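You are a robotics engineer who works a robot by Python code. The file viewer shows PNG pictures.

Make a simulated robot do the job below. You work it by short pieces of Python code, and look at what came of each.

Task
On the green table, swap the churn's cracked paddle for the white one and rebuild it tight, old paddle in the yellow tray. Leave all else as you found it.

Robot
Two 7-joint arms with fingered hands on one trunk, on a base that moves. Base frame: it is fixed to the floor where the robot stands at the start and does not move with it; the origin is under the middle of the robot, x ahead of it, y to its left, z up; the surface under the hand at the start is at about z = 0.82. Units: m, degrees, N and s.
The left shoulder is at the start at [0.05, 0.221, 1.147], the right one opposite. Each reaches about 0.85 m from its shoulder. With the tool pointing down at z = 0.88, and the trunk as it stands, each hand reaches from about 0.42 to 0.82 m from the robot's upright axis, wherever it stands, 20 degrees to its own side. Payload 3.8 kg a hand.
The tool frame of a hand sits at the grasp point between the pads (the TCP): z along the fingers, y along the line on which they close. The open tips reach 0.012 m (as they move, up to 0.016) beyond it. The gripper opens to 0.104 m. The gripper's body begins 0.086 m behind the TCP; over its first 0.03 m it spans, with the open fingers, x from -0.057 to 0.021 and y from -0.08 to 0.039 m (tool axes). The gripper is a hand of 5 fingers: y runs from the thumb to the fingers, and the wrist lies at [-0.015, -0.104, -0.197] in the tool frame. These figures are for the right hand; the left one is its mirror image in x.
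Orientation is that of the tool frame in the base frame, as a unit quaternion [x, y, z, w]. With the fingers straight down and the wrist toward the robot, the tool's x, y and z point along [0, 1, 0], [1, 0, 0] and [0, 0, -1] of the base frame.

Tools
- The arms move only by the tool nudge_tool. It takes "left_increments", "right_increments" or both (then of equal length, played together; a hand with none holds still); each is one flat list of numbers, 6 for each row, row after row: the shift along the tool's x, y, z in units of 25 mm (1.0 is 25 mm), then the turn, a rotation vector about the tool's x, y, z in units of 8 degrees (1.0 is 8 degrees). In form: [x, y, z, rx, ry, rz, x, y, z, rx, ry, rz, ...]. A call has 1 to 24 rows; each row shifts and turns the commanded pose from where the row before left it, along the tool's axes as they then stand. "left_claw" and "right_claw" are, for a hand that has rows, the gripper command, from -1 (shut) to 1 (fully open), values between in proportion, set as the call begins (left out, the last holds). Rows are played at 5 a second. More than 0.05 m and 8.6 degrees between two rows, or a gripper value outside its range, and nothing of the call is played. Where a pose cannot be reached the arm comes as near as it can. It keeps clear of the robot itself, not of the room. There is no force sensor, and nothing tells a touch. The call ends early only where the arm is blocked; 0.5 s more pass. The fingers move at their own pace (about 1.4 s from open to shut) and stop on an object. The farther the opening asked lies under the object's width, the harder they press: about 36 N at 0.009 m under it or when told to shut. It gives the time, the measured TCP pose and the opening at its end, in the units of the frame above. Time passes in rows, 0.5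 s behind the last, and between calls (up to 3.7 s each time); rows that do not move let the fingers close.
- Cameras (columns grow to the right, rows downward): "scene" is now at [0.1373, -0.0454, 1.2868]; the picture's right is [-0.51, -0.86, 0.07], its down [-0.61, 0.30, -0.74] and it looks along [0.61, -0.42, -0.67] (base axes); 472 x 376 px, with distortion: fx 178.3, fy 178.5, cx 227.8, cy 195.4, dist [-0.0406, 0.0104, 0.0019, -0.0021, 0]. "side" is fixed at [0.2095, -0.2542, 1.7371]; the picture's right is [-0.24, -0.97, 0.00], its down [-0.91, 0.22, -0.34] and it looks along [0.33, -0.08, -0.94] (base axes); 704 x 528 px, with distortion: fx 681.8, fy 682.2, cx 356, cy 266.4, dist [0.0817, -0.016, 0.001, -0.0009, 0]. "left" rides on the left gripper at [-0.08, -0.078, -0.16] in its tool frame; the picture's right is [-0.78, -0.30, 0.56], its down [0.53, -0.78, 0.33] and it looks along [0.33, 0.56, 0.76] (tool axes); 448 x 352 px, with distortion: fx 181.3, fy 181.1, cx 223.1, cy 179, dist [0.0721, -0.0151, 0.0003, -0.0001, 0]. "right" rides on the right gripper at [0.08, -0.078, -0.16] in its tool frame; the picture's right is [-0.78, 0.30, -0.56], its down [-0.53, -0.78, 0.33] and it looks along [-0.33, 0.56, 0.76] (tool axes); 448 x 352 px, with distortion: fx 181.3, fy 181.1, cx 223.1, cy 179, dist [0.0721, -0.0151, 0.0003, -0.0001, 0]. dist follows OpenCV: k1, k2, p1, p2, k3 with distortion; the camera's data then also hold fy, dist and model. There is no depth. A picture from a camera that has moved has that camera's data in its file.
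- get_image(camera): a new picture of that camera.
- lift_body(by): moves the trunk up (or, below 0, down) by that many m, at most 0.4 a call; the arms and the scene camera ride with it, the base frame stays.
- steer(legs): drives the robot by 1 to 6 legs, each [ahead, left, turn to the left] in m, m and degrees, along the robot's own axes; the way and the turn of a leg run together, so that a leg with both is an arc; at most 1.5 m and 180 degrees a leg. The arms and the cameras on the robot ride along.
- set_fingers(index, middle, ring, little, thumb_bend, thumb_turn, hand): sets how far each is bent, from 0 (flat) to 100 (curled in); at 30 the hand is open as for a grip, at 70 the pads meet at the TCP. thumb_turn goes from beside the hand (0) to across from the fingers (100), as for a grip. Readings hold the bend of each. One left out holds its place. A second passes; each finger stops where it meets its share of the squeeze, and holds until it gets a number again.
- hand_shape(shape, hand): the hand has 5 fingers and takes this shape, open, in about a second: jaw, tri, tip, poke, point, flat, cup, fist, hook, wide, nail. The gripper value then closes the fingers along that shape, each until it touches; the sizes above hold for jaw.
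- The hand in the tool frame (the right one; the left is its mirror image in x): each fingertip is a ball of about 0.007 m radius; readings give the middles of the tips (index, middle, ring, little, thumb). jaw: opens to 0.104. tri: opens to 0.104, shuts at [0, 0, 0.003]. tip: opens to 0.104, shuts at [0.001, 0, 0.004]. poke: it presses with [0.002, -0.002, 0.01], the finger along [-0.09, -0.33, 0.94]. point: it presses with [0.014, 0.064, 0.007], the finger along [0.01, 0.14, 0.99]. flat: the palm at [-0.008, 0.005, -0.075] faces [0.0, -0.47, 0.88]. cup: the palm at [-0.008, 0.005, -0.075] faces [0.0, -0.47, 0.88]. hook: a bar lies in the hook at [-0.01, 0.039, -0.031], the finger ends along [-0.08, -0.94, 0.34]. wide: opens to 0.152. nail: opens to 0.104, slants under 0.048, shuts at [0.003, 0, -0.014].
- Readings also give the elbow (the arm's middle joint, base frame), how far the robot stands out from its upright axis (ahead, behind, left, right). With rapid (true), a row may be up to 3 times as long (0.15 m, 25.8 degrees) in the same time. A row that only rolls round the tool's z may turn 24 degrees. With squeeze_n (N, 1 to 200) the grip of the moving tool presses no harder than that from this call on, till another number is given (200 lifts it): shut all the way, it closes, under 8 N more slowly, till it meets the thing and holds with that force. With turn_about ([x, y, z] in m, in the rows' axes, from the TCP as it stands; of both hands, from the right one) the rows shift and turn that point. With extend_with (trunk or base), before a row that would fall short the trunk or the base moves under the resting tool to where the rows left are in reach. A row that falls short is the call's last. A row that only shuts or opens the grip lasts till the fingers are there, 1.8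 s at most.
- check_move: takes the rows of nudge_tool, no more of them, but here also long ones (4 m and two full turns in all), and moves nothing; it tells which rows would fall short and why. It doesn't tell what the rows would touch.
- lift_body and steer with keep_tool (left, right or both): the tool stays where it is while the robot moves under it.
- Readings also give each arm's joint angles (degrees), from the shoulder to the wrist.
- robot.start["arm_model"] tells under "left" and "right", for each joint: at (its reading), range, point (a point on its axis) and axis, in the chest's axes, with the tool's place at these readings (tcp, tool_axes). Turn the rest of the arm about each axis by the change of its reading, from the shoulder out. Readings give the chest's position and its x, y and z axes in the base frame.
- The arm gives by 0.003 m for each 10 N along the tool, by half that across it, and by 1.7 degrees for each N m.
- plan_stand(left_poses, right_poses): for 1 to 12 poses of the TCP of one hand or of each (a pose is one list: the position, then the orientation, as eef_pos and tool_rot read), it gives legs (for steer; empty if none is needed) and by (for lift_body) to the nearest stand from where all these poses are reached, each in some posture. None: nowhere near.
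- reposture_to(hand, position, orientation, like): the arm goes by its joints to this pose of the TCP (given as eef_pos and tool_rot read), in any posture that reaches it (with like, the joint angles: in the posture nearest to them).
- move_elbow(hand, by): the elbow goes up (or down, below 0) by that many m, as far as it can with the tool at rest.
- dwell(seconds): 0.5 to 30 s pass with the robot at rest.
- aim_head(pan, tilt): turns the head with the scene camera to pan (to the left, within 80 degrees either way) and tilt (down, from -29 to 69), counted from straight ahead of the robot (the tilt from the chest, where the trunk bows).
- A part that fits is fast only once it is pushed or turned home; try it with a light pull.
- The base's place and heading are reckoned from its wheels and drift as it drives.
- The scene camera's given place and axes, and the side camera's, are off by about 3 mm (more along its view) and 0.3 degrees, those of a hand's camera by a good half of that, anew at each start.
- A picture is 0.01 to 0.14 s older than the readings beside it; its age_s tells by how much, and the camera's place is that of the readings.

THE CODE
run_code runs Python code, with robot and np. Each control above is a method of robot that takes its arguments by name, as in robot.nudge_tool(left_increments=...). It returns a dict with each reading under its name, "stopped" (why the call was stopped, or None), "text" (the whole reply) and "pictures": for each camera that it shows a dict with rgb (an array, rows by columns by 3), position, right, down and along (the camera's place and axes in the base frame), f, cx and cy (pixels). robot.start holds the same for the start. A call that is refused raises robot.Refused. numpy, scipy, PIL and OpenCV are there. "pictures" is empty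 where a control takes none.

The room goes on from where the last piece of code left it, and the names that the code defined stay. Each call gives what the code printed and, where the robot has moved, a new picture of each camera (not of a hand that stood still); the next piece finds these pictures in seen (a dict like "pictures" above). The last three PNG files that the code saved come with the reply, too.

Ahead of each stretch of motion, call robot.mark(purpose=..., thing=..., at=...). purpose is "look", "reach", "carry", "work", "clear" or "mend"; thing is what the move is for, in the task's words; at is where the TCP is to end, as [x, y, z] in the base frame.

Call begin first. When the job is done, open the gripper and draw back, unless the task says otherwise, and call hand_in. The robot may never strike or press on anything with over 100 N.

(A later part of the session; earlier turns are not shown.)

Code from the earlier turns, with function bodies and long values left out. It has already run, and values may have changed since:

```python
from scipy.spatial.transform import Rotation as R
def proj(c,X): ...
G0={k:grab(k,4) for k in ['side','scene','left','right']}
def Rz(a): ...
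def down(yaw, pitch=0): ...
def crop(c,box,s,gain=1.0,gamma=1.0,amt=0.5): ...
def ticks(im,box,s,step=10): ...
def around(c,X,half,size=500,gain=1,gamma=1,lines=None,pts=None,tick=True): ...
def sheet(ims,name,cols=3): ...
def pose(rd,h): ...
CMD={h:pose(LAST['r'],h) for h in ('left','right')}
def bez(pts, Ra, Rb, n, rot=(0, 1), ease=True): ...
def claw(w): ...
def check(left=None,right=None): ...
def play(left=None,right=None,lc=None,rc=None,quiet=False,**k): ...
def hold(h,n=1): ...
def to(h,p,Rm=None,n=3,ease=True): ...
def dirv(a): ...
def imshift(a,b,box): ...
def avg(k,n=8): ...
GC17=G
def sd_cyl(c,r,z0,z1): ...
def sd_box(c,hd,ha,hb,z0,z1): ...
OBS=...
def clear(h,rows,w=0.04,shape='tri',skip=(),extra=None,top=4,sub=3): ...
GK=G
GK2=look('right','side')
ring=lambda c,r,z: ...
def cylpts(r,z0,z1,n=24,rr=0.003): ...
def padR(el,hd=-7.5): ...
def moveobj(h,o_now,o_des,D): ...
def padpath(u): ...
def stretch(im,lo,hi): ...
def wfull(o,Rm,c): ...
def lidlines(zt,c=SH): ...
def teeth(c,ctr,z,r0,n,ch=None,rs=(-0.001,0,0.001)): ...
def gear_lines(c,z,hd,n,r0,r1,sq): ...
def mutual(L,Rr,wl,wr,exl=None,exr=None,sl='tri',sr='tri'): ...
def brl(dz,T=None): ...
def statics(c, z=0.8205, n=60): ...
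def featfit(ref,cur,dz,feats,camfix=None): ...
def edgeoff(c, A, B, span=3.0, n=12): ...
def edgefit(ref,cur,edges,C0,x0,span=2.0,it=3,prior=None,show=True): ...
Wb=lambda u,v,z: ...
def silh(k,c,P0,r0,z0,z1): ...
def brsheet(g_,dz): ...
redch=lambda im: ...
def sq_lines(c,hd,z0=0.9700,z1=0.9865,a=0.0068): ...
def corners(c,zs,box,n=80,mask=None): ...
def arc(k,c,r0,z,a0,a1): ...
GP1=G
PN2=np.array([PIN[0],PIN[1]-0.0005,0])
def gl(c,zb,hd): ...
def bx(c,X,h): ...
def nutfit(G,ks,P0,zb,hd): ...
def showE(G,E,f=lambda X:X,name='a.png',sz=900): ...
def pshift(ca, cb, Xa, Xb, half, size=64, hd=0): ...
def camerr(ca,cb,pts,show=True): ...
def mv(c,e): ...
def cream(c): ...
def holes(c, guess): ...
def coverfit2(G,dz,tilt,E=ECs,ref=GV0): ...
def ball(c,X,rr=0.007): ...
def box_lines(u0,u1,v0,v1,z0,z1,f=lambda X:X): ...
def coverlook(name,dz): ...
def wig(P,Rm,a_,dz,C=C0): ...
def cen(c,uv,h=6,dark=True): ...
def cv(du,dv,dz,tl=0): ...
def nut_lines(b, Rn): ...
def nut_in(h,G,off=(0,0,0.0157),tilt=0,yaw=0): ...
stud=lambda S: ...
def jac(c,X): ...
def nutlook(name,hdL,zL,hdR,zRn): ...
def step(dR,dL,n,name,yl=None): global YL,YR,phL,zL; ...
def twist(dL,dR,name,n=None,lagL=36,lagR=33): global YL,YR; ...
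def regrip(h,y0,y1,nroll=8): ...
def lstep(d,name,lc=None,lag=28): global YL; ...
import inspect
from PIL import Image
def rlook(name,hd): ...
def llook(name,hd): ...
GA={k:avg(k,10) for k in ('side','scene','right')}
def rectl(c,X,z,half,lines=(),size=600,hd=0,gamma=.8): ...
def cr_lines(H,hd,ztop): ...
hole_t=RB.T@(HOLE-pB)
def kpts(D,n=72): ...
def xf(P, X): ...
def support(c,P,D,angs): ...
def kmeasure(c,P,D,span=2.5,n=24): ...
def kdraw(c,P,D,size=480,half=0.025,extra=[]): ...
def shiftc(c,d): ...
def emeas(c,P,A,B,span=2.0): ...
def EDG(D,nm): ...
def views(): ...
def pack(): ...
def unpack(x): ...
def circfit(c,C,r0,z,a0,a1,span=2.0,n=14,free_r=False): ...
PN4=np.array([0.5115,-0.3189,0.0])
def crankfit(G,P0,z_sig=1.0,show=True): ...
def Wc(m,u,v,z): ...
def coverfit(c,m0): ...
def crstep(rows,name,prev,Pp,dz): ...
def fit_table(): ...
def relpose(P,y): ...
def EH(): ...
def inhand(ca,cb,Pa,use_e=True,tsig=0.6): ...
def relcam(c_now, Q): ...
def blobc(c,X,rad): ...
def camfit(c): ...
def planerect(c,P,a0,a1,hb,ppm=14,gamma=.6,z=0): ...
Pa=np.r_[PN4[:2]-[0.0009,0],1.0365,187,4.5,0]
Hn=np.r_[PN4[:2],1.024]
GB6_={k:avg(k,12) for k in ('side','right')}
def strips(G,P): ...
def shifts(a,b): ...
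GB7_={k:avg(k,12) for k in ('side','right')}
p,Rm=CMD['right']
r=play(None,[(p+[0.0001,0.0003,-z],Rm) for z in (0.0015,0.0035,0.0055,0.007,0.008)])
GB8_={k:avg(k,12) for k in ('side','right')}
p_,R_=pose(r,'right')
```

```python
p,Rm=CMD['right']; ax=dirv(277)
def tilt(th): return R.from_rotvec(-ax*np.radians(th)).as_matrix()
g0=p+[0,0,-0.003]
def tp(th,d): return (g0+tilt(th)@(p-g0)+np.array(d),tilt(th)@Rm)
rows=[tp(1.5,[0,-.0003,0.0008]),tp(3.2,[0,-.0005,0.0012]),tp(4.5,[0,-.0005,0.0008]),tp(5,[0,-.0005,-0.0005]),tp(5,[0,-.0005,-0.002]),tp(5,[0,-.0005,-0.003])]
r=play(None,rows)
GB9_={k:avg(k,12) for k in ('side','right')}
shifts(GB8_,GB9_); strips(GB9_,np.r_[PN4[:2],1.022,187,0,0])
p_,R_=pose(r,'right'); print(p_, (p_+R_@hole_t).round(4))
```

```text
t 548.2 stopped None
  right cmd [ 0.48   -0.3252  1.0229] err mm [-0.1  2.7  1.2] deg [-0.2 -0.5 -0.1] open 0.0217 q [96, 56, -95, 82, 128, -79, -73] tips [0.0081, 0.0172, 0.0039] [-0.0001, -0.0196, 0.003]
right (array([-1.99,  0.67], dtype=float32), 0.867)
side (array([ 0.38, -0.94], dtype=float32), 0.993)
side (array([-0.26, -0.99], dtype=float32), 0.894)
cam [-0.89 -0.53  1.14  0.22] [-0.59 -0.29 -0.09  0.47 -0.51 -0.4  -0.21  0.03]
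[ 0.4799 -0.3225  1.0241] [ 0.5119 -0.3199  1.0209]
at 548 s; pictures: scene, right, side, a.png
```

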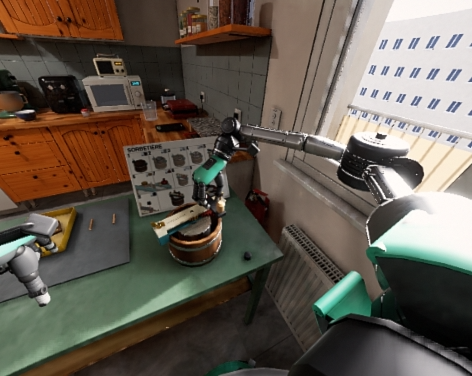

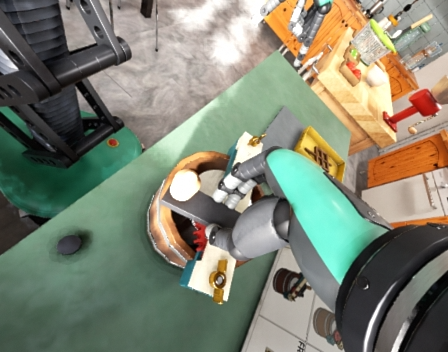

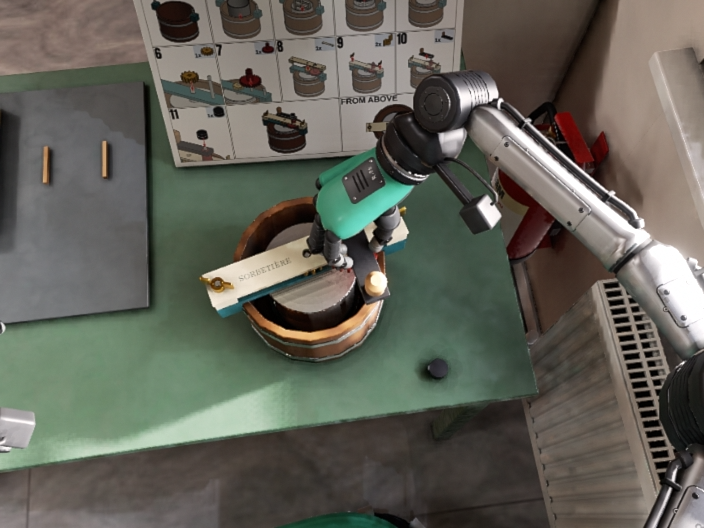

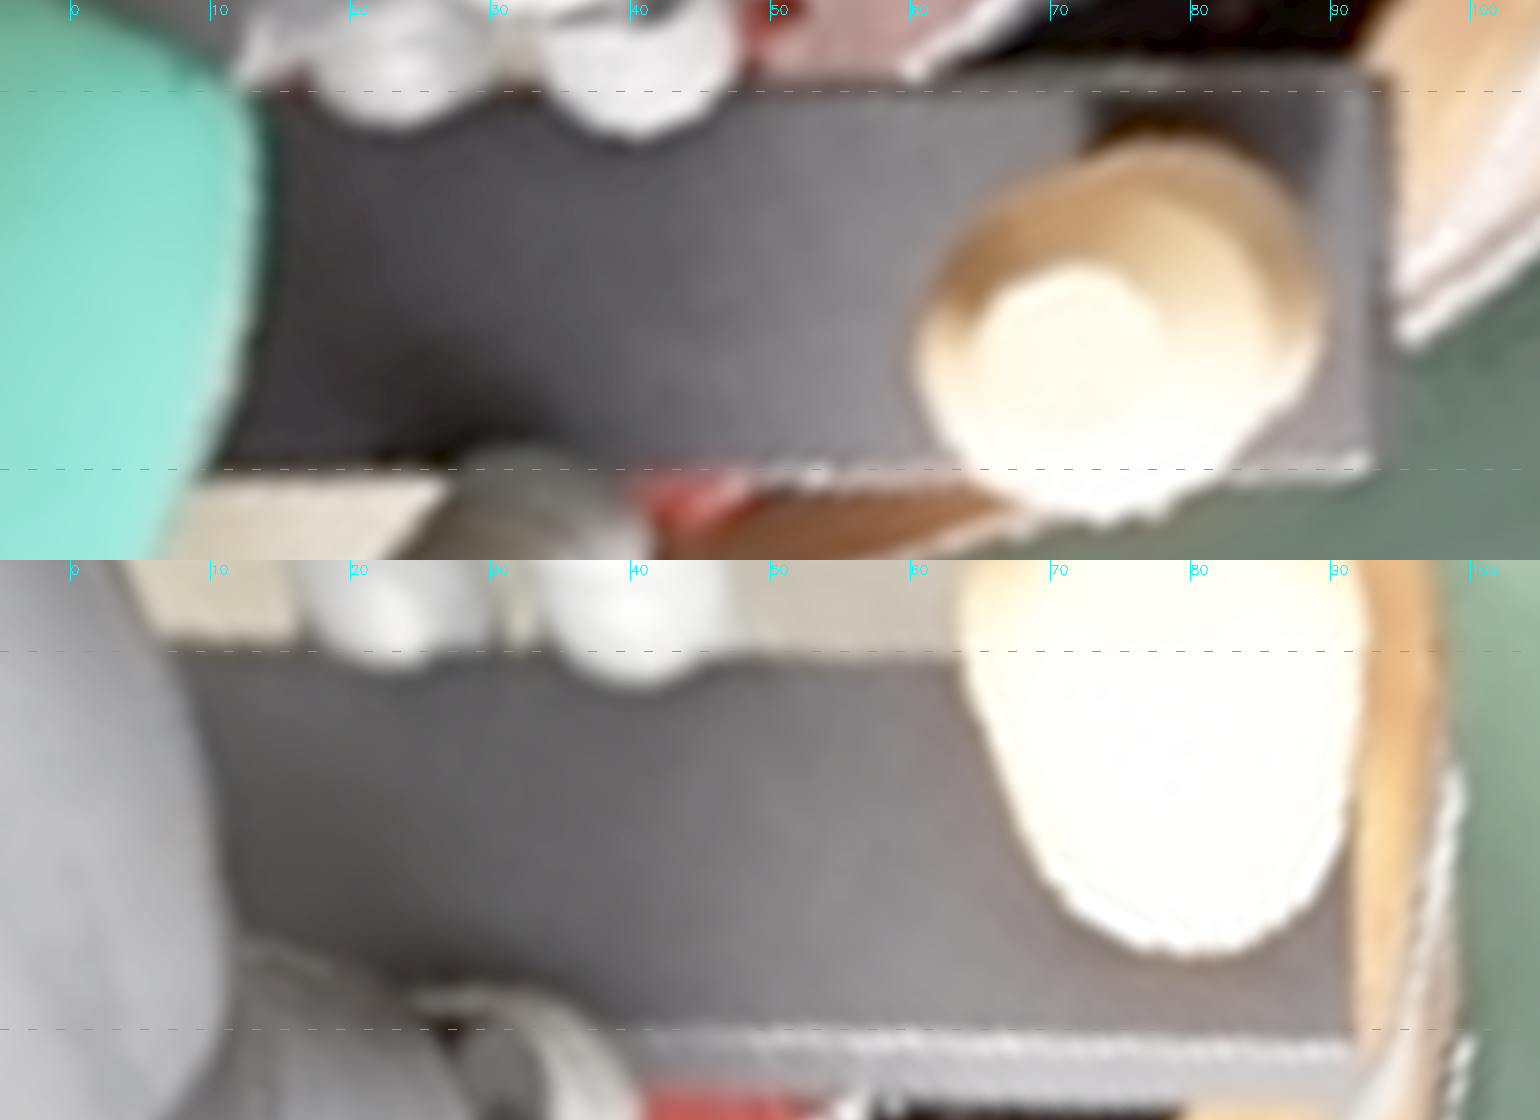

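```python
P9=crankfit(GB9_,np.r_[PN4[:2],1.023,187,2.5,0],z_sig=1.5,show=False)
out=np.vstack([planerect(GB9_['side'],np.r_[PN4[:2],1.022,187,0,0],-0.005,0.105,0.02),planerect(GK2['side'],np.r_[0.5105,-0.3188,1.022,203.6,0,0],-0.005,0.105,0.02),planerect(G0['side'],np.r_[0.5104,-0.3181,1.022,99.5,0,0],-0.005,0.105,0.02)])
Image.fromarray(out).save('a.png')
sc=avg('scene',24)
sheet([around(g,np.r_[0.49,-0.32,1.02],0.07,640,gamma=.6,lines=[ring(PN4,0.012,0.9913)]) for g in (sc,GK2['scene'],G0['scene'])],'b.png',3)
```

```text
crank [0.5101, -0.3214, 1.0256] [185.5, 2.9, -0.6] cam off [-0.4 -0.2 -0.7] hole bottom - pin mm [-0.83 -2.29] z 1.0136
Traceback (most recent call last):
  File "code344", line 6, in <module>
    sheet([around(g,np.r_[0.49,-0.32,1.02],0.07,640,gamma=.6,lines=[ring(PN4,0.012,0.9913)]) for g in (sc,GK2['scene'],G0['scene'])],'b.png',3)
                                                                                                          ~~~^^^^^^^^^
KeyError: 'scene'
at 548 s; pictures: a.png
```

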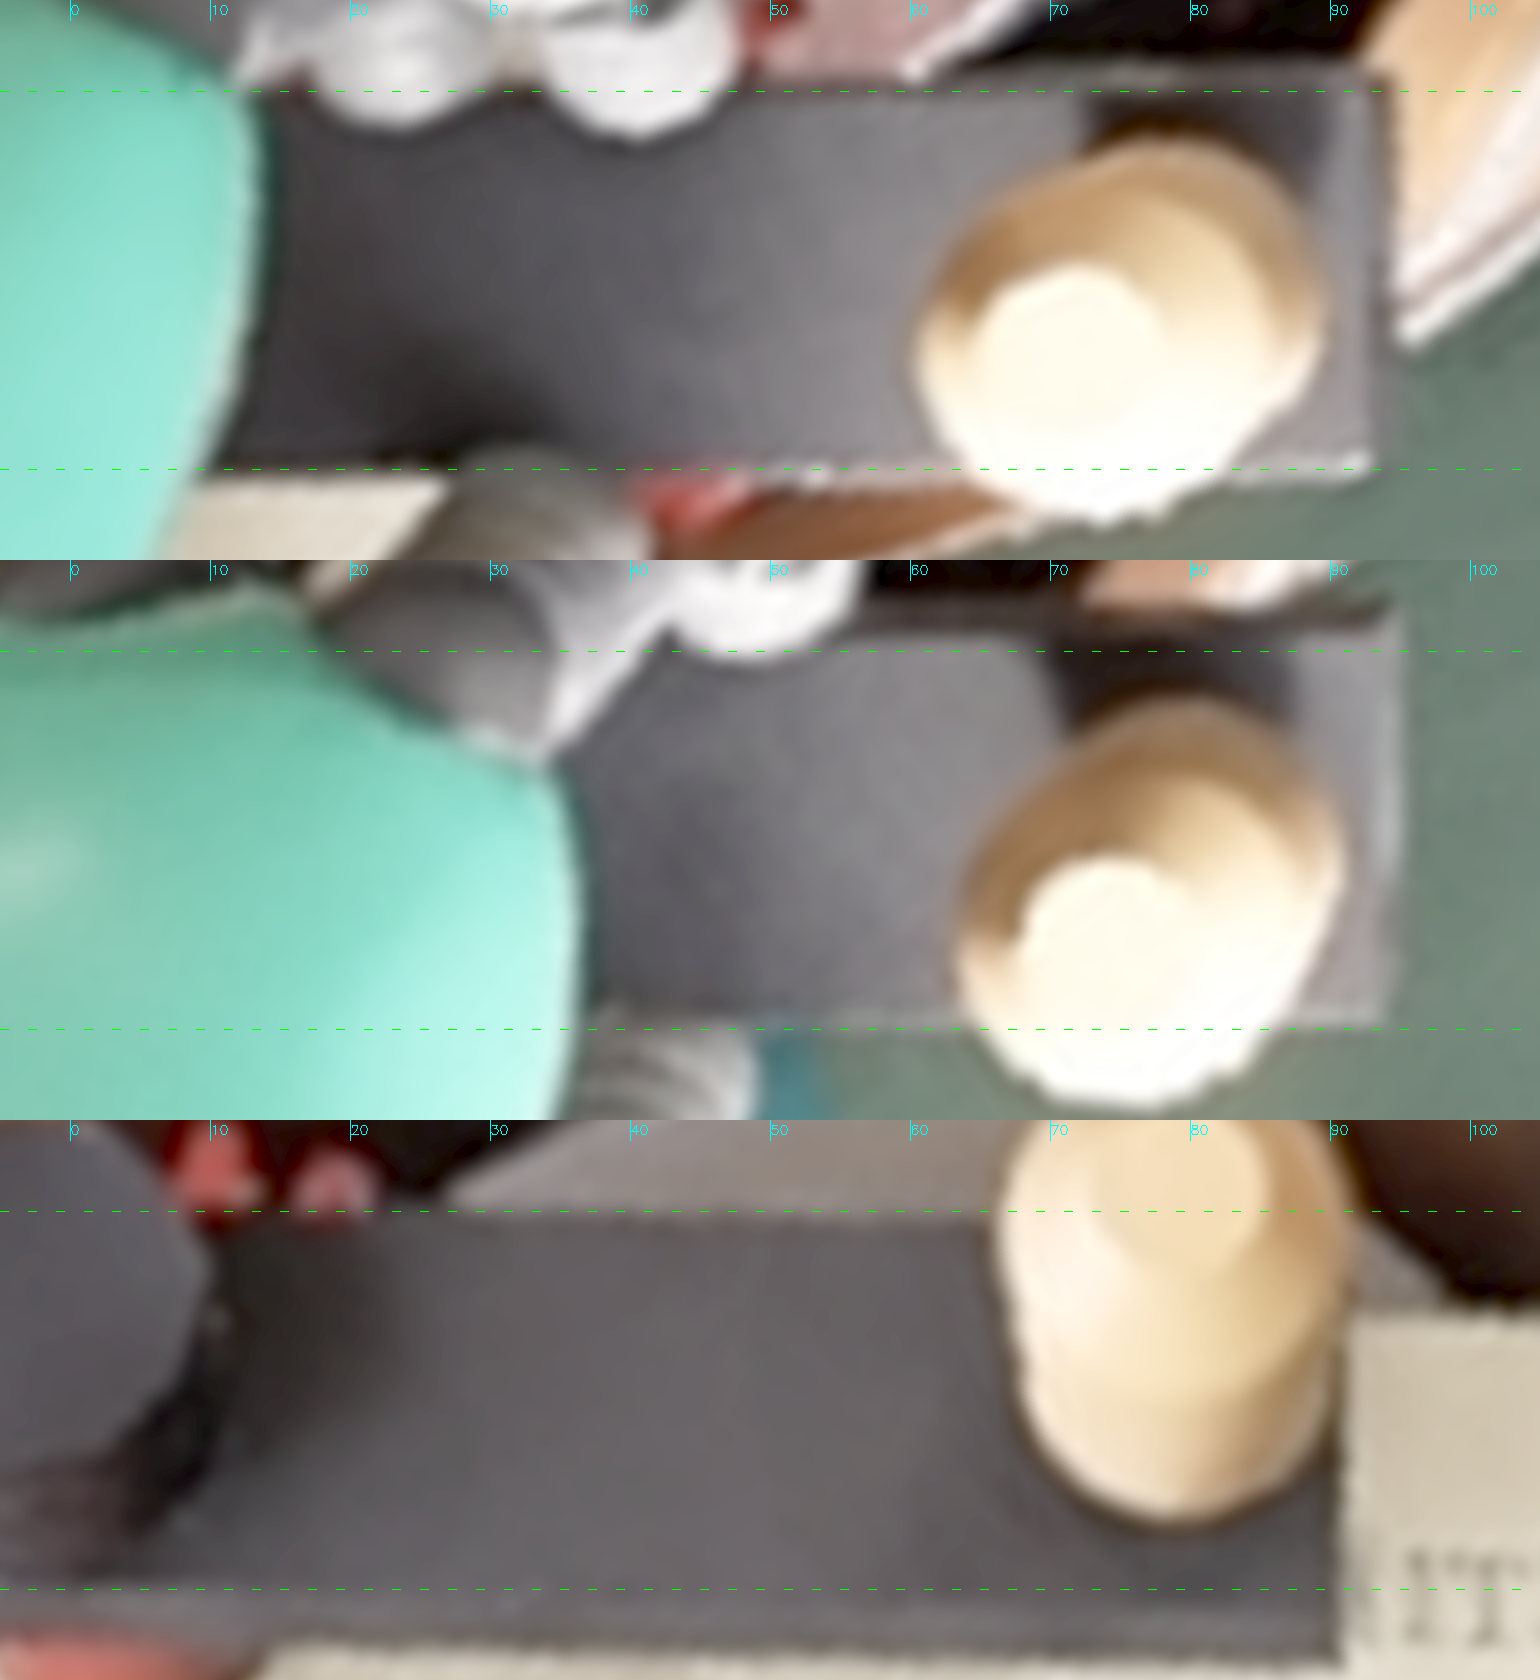

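```python
CP=np.array([0.3614,-0.4042,0.841])
for g in (GA,GB9_): print(circfit(g['side'],CP,0.0115,0.841,-100,100,free_r=True),circfit(g['side'],CP,0.0115,0.841,-100,100))
ln=[ring(CP,0.0115,0.841),ring(CP,0.0115,0.8205)]
ims=[around(GB9_['side'],CP-[0,0,.01],0.025,480,gamma=.5,lines=ln),around(GB9_['right'],CP-[0,0,.01],0.03,480,gamma=.5,lines=ln),around(GC17['side'],np.r_[PN2[:2],1.04],0.03,480,gamma=.5),around(GC17['right'],np.r_[PN2[:2],1.04],0.03,480,gamma=.5)]
ims+=[around(G0['side'],np.r_[PN2[:2],1.03],0.025,480,gamma=.5,lines=[ring(np.array([0.5104,-0.3181]),0.0115,1.0415)]),around(G0['scene'],np.r_[PN2[:2],1.03],0.035,480,gamma=.5)]
ims+=[around(g['side'],np.r_[PN2[:2],1.03],0.025,480,gamma=.5) for g in (GP1,GK)]
sheet(ims,'a.png',4)
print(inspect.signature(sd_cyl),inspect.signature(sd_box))
```

```text
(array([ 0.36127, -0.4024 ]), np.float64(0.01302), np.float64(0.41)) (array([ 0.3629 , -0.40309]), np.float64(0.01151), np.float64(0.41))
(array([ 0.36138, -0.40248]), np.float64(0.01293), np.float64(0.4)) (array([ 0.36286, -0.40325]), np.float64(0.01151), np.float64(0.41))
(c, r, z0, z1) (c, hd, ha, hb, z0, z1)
at 548 s; pictures: a.png
```

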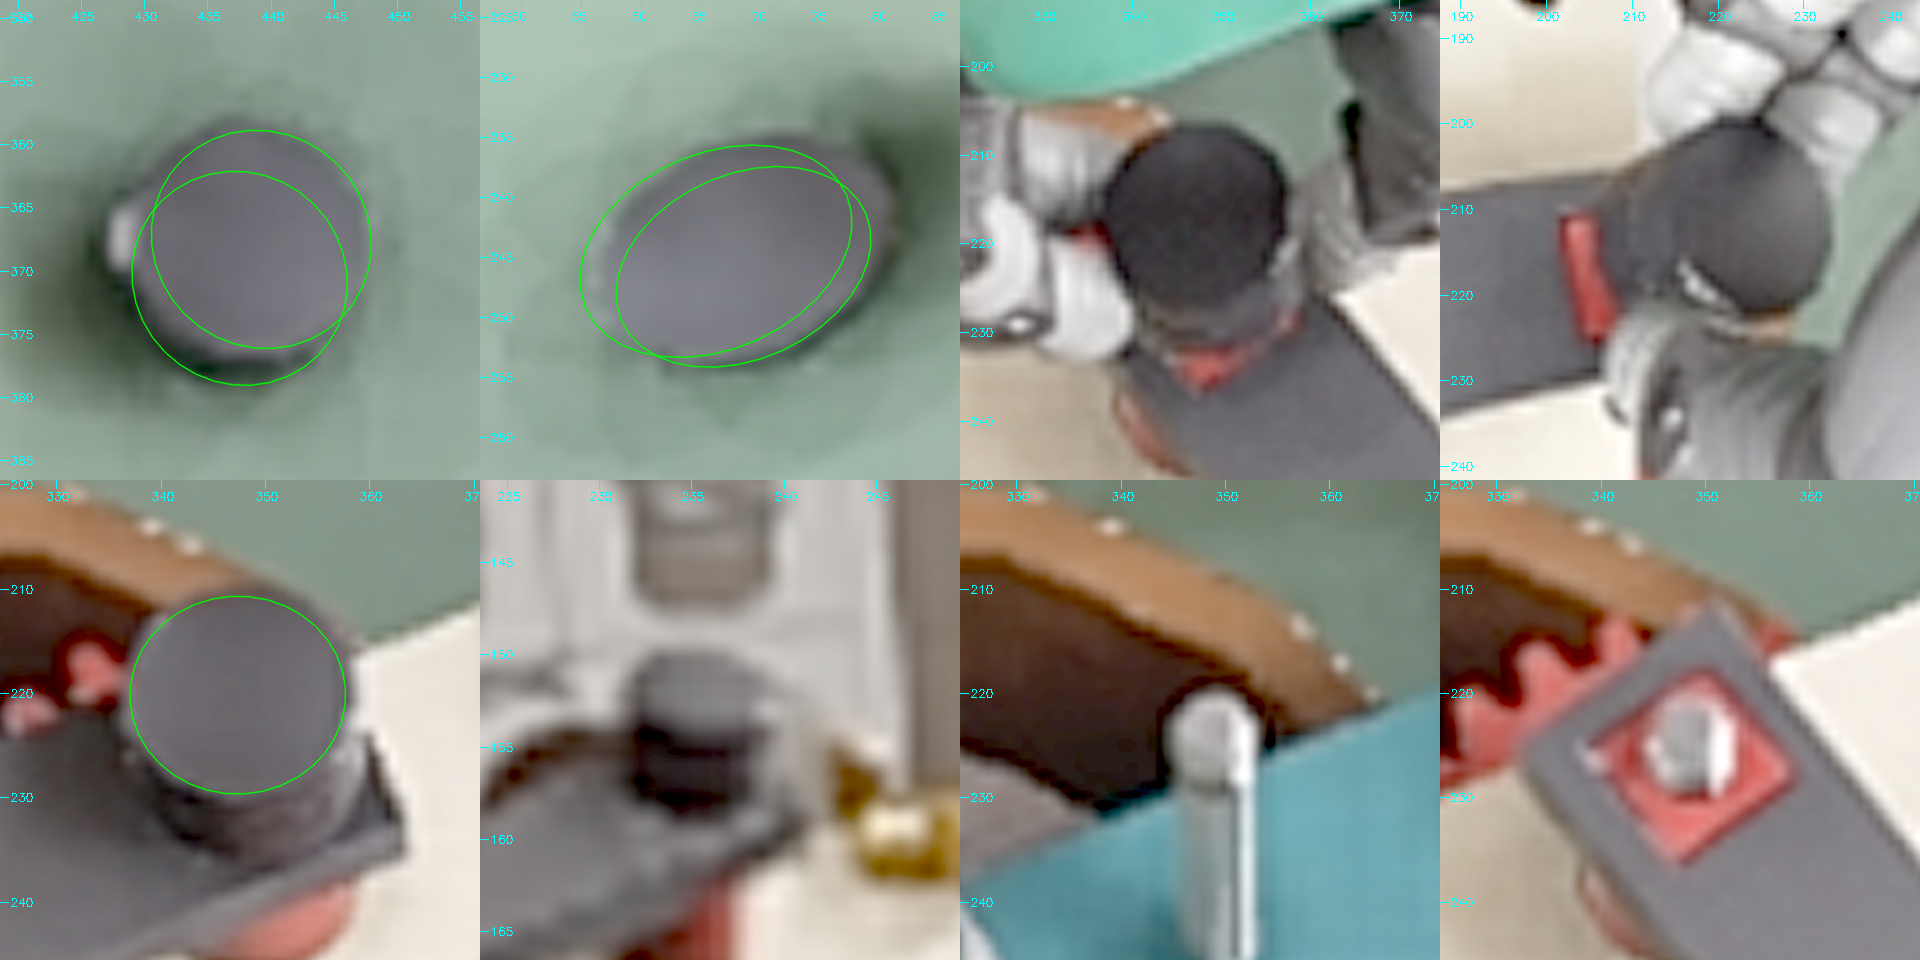

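```python
OBS['crank']=sd_box(PN4+0.039*dirv(187),187,0.053,0.014,1.005,1.026)
OBS['knob']=sd_cyl(PN4+0.080*dirv(187),0.0135,1.015,1.056)
CP=np.array([0.3622,-0.4036,0.8365])
p,Rm=CMD['right']
rows=[(p+[0,0,0.001],Rm),(p+[0,0,0.002],Rm),(p+[0,0,0.010],Rm),(p+[0,0,0.026],Rm)]
Pe=np.r_[CP[:2],0.872]+[0.0005,-0.002,0.0]
rows+=bez([rows[-1][0],p+[0,-0.005,0.075],[0.42,-0.42,1.12],[0.355,-0.415,1.04],np.r_[Pe[:2],0.95],Pe],Rm,down(45),19,rot=(0.1,0.85))
clear('right',rows[3:],0.046,'tri',top=6); check(None,rows)
```

```text
right clear: [('knob', 14, 'finger', 7.3), ('crank', 15, 'finger', 0.0), ('hub', 23, 'finger', 0.0), ('cap', 25, 'thumb', 19.0), ('pin', 26, 'finger', 0.0), ('nutRs', 33, 'thumb', 0.0)]
{'right_increments': (23, np.float64(23.7), np.float64(3.7))}
every row is in reach
right fingertips at the last pose, as now bent (base frame): [[0.369, -0.386, 0.866], [0.381, -0.398, 0.868], [0.376, -0.424, 0.936], [0.384, -0.434, 0.941], [0.348, -0.417, 0.867]]
at 548 s; pictures: scene, side
```

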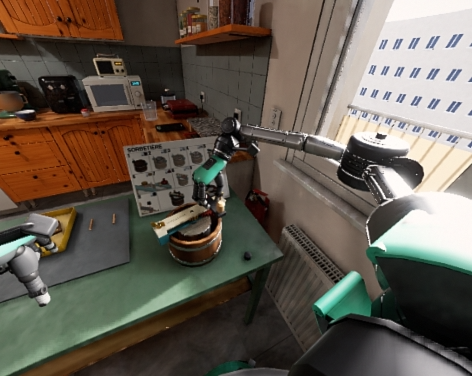

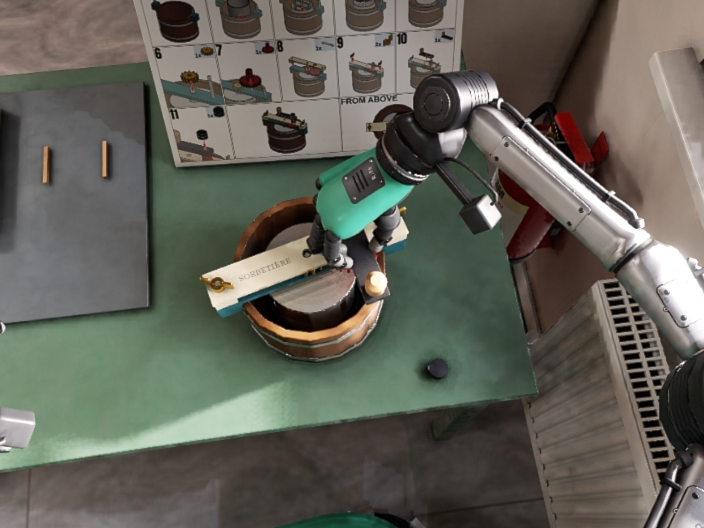

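```python
robot.mark(purpose='reach',thing='cap',at=[0.3622,-0.4036,0.834])
rows=[(p+[0,0,0.0005],Rm),(p+[0,0,0.0015],Rm),(p+[0,0,0.004],Rm),(p+[0,0,0.013],Rm),(p+[0,0,0.030],Rm)]
rows+=bez([rows[-1][0],p+[0,-0.005,0.08],[0.42,-0.42,1.125],[0.355,-0.415,1.04],np.r_[Pe[:2],0.95],Pe],Rm,down(45),19,rot=(0.1,0.85))
r=play(None,rows,rc=claw(0.046))
GD1={k:avg(k,16) for k in ('side','right','scene')}
ln=[ring(CP,0.0125,0.8365),ring(CP,0.0125,0.8205)]
ims=[around(GD1['side'],np.r_[PN4[:2],1.024],0.025,600,gamma=.6,lines=[ring(PN4,0.0045,1.031)]),around(GK['side'],np.r_[PN4[:2],1.024],0.025,600,gamma=.6,lines=[ring(PN4,0.0045,1.031)]),around(GD1['scene'],np.r_[0.49,-0.32,1.024],0.07,600,gamma=.6)]
ims+=[around(GD1['side'],CP-[0,0,.008],0.03,600,gamma=.5,lines=ln),around(GD1['right'],CP-[0,0,.008],0.03,600,gamma=.5,lines=ln),around(GD1['scene'],CP-[0,0,.008],0.04,600,gamma=.5,lines=ln)]
sheet(ims,'a.png',3)
```

```text
t 554.5 stopped None
  right cmd [ 0.3627 -0.4056  0.872 ] err mm [ 0.1  3.  -3.2] deg [ 0.  -0.3 -0.3] open 0.0449 q [81, 94, -108, 121, 91, -28, -26] tips [0.0081, 0.0303, 0.0037] [-0.0006, -0.0319, 0.0035]
at 555 s; pictures: scene, right, side, a.png
```

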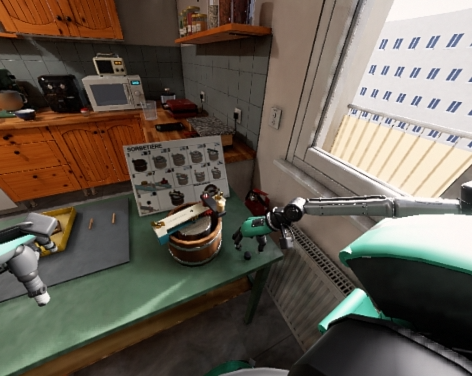

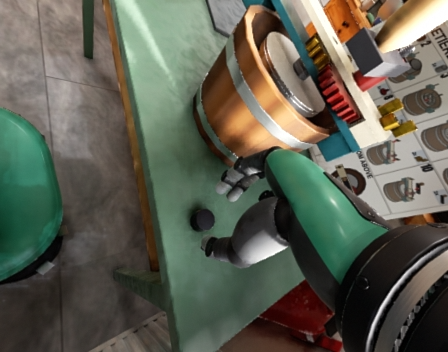

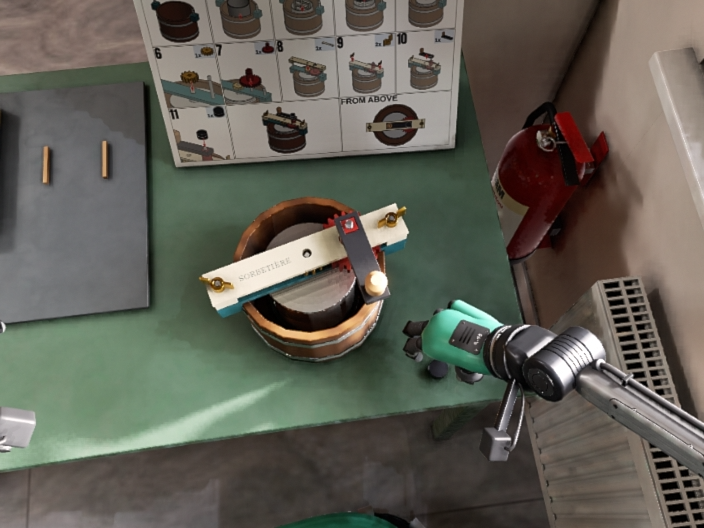

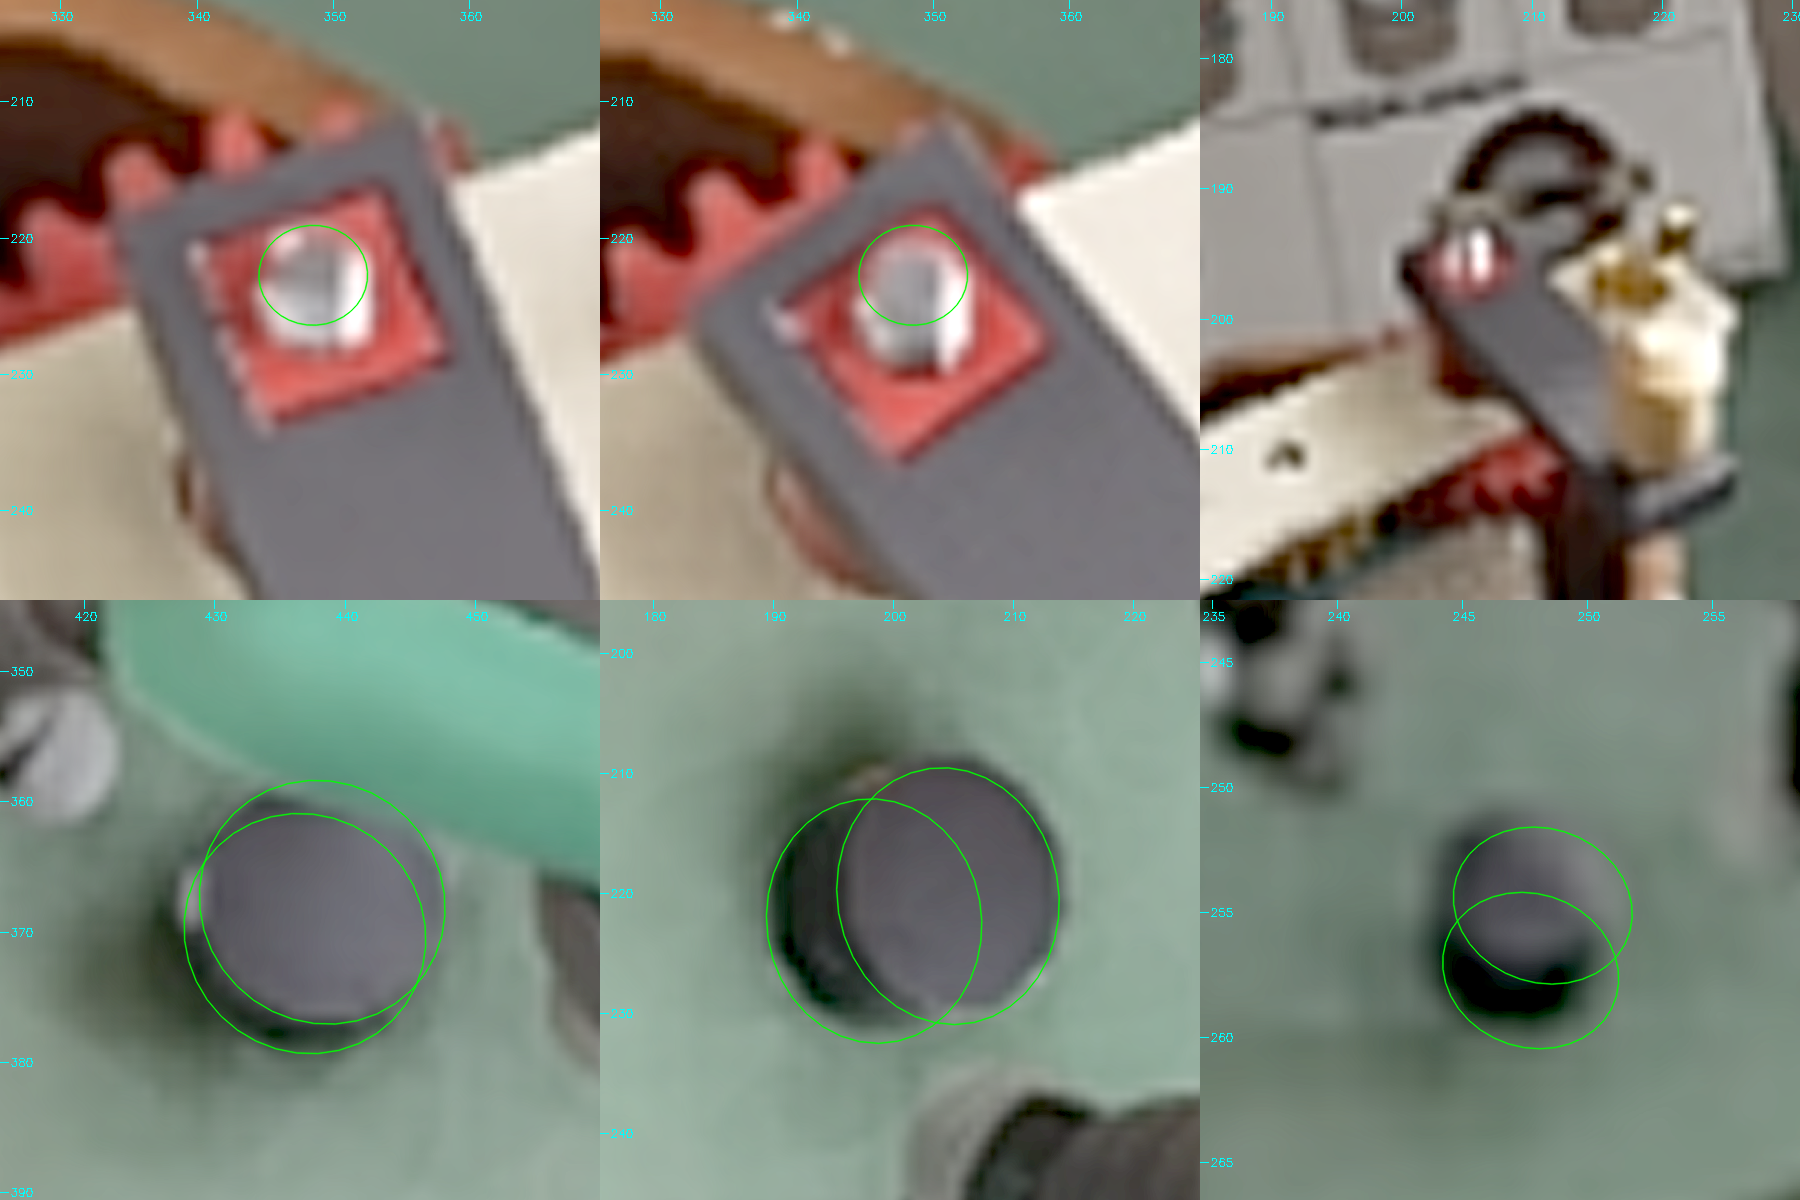

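```python
Pg=np.array([0.3620,-0.4065,0.8362])
r=play(None,to('right',Pg,None,5),rc=claw(0.040))
r=play(None,hold('right'),rc=-1,squeeze_n=9)
print(r['right_fingertips'])
GD2={k:avg(k,16) for k in ('side','right')}
ims=[around(GD2['right'],CP-[0,0,.008],0.03,600,gamma=.5,lines=ln),around(GD2['side'],CP-[0,0,.008],0.03,600,gamma=.5,lines=ln),around(GD1['right'],np.r_[0.49,-0.32,1.015],0.06,600,gamma=.7,lines=[ring(PN4,0.012,0.9913)])]
sheet(ims,'a.png',3)
```

```text
t 556.0 stopped None
  right cmd [ 0.362  -0.4065  0.8362] err mm [-0.8  2.4 -2.3] deg [ 0.  -0.3 -0.3] open 0.0407 q [77, 90, -110, 117, 90, -23, -28] tips [0.0084, 0.0267, 0.0036] [0.0003, -0.0273, 0.003]
t 557.5 stopped None
  right cmd [ 0.362  -0.4065  0.8362] err mm [-0.8  2.6 -2.2] deg [ 0.  -0.3 -0.3] open 0.0208 q [77, 90, -110, 117, 90, -23, -28] tips [0.0094, 0.0162, 0.004] [0.0001, -0.0185, 0.0034]
[[0.0094, 0.0162, 0.004], [-0.0089, 0.0167, 0.004], [-0.0251, -0.0069, -0.0569], [-0.0365, -0.0078, -0.0634], [0.0001, -0.0185, 0.0034]]
at 557 s; pictures: scene, right, side, a.png
```

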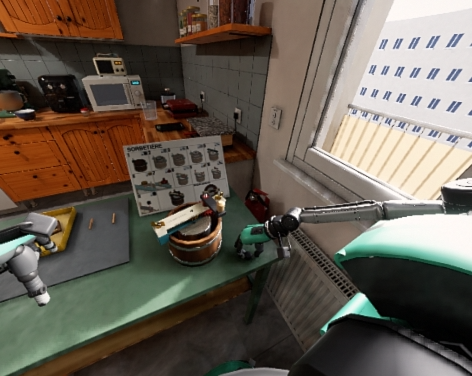

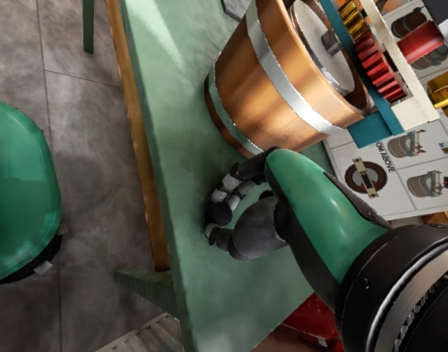

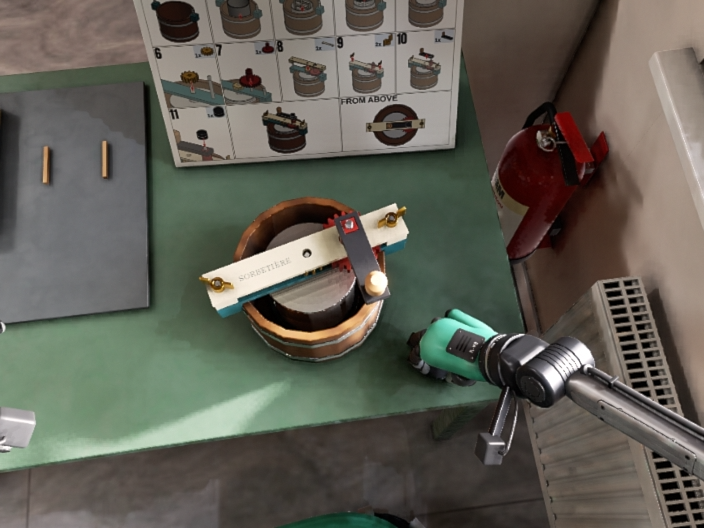

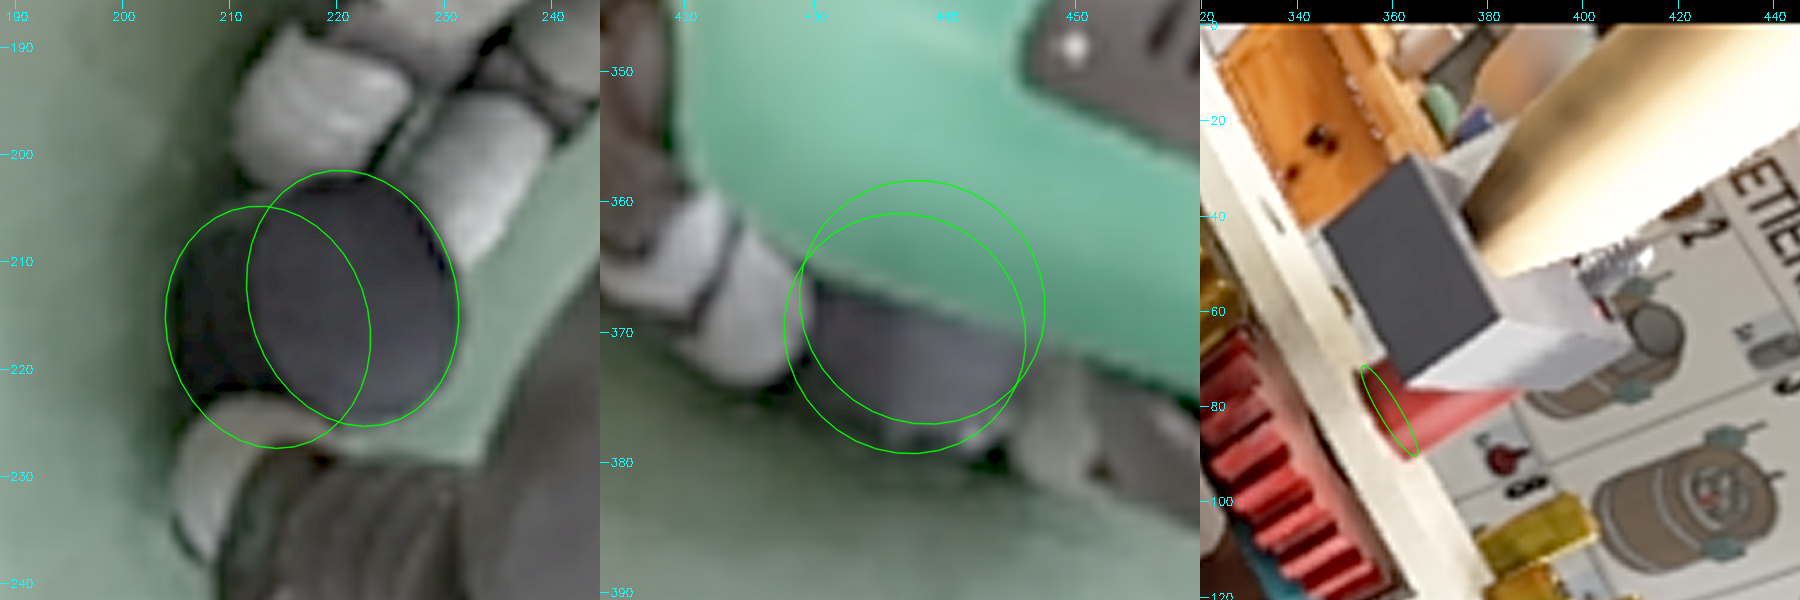

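```python
c=GD1['right']
ims=[np.ascontiguousarray(ticks(crop(c,(385,35,425,75),20,1,.8),(385,35,425,75),20,5))]
ims.append(around(GD1['side'],np.r_[PN4[:2],1.028],0.018,800,gamma=.8))
sheet(ims,'a.png',2)
for z in (1.024,1.028,1.031,1.034,1.037): print(z,proj(c,np.r_[PN4[:2],z]).round(1),proj(GD1['side'],np.r_[PN4[:2],z]).round(1))
print(blobc(GD1['side'],np.r_[PN4[:2],1.028],5.0))
```

```text
(*obs)
1.024 [[400.3  53.8]] [[348.5 225.2]]
1.028 [[406.1  50. ]] [[348.5 223.7]]
1.031 [[410.7  47. ]] [[348.5 222.7]]
1.034 [[415.3  43.9]] [[348.4 221.6]]
1.037 [[420.1  40.8]] [[348.4 220.5]]
[349.06304906 224.54791015]
at 557 s; pictures: a.png
```

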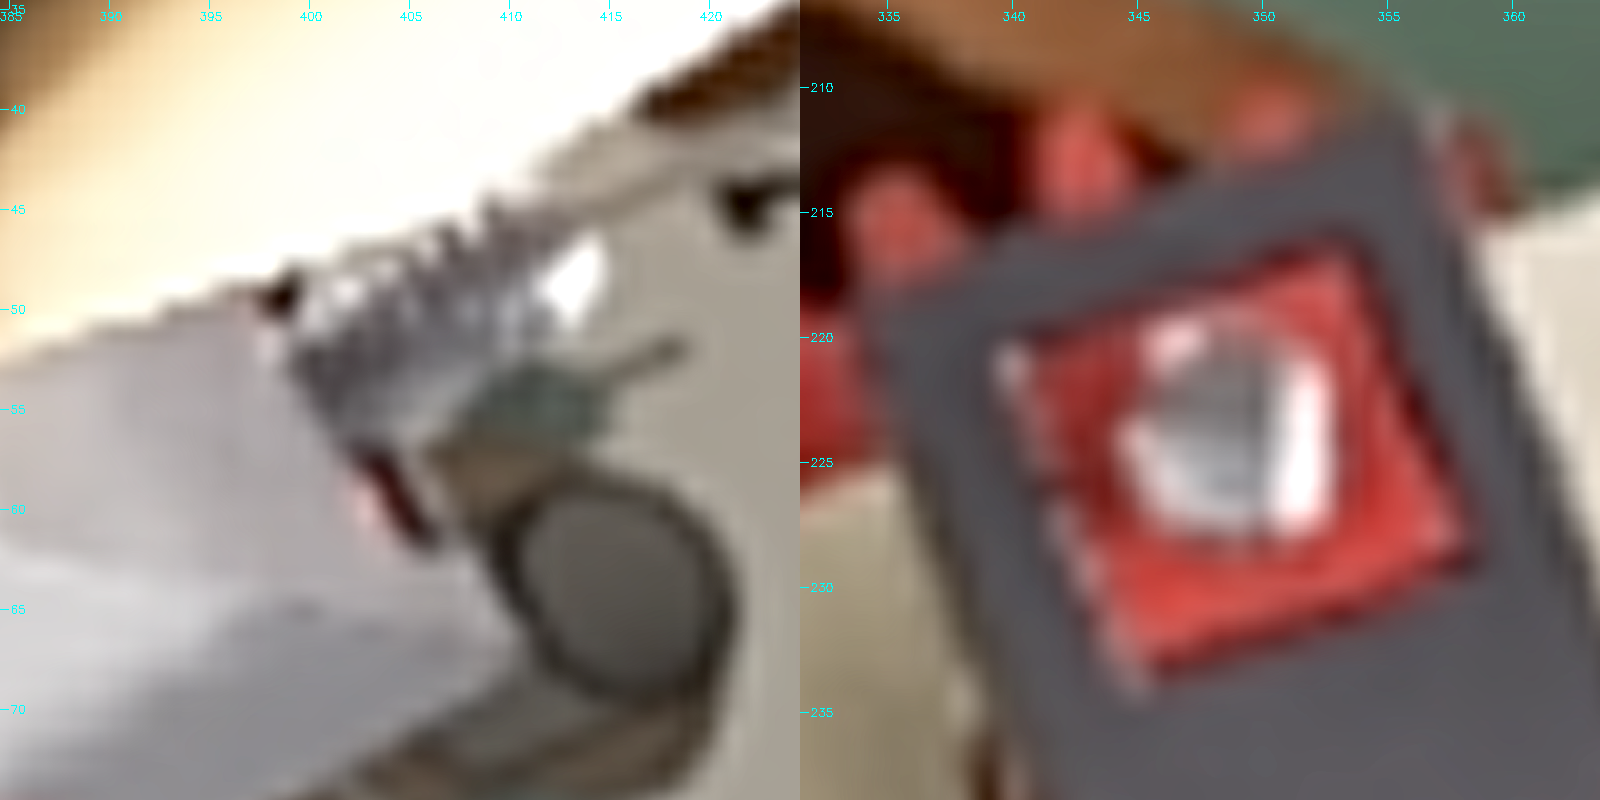

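```python
PN5=np.array([0.5113,-0.3191,0.0])
p0=CMD['right'][0]; Rh=down(78)
Pe=np.r_[PN5[:2],1.0490]-Rh@np.array([0,0.001,0])+[0.0,-0.0022,0.0018]
LC=cylpts(np.array([0,0.001]),0.0125,-0.0025,0.0135) if False else (np.array([[0,0.001,0.003],[0,0.001,0.006]]),np.array([0.0125,0.008]))
rows=[(p0+[0,0,0.005],down(45)),(p0+[0,0,0.017],down(45))]
rows+=bez([rows[-1][0],p0+[0,0,0.15],[0.385,-0.41,1.13],[0.49,-0.345,1.125],Pe+[0,0,0.045],Pe],down(45),Rh,20,rot=(0.15,0.85))
clear('right',rows[2:],0.022,'tri',skip=('cap',),extra=LC,top=5); check(None,rows)
robot.mark(purpose='carry',thing='cap',at=Pe.tolist())
r=play(None,rows); print(r['right_fingertips'])
GD3={k:avg(k,16) for k in ('side','right','scene')}
def capview(G,C,ztop,name='a.png',of=np.zeros(3)):
    ln=[ring(C,0.0122,ztop),ring(C,0.0122,ztop-0.016),(ring(PN5,0.0042,1.0315),(255,0,255)),(ring(PN5,0.0042,1.024),(255,0,255))]
    X=np.r_[PN5[:2],1.037]
    sheet([around(G['side'],X,0.028,640,gamma=.55,lines=ln),around(shiftc(G['right'],of),X,0.028,640,gamma=.55,lines=ln),around(G['side'],X,0.028,640,gamma=.55),around(G['right'],X,0.028,640,gamma=.55)],name,2)
p_,R_=pose(r,'right'); Cc=p_+R_@np.array([0,0.001,-0.0025]); print(Cc.round(4))
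capview(GD3,Cc,Cc[2])
```

```text
right clear: [('pin', 4, 'LOAD', 19.0), ('crank', 9, 'LOAD', 19.0), ('hub', 11, 'LOAD', 19.0), ('knob', 20, 'finger', 8.0), ('nutRs', 35, 'thumb', 19.0)]
{'right_increments': (22, np.float64(30.4), np.float64(2.4))}
every row is in reach
right fingertips at the last pose, as now bent (base frame): [[0.505, -0.303, 1.045], [0.523, -0.307, 1.045], [0.533, -0.332, 1.106], [0.544, -0.336, 1.113], [0.507, -0.338, 1.046]]
t 562.3 stopped None
  right cmd [ 0.5111 -0.3223  1.0508] err mm [ 0.9  3.9 -1.5] deg [-0.  -0.2 -0.3] open 0.0186 q [93, 60, -87, 88, 119, -69, -54] tips [0.009, 0.0153, 0.0042] [0.0001, -0.0185, 0.0034]
[[0.009, 0.0153, 0.0042], [-0.0099, 0.0143, 0.004], [-0.0252, -0.0052, -0.0659], [-0.0369, -0.0045, -0.0699], [0.0001, -0.0185, 0.0034]]
[ 0.5122 -0.3174  1.0518]
at 562 s; pictures: scene, right, side, a.png
```

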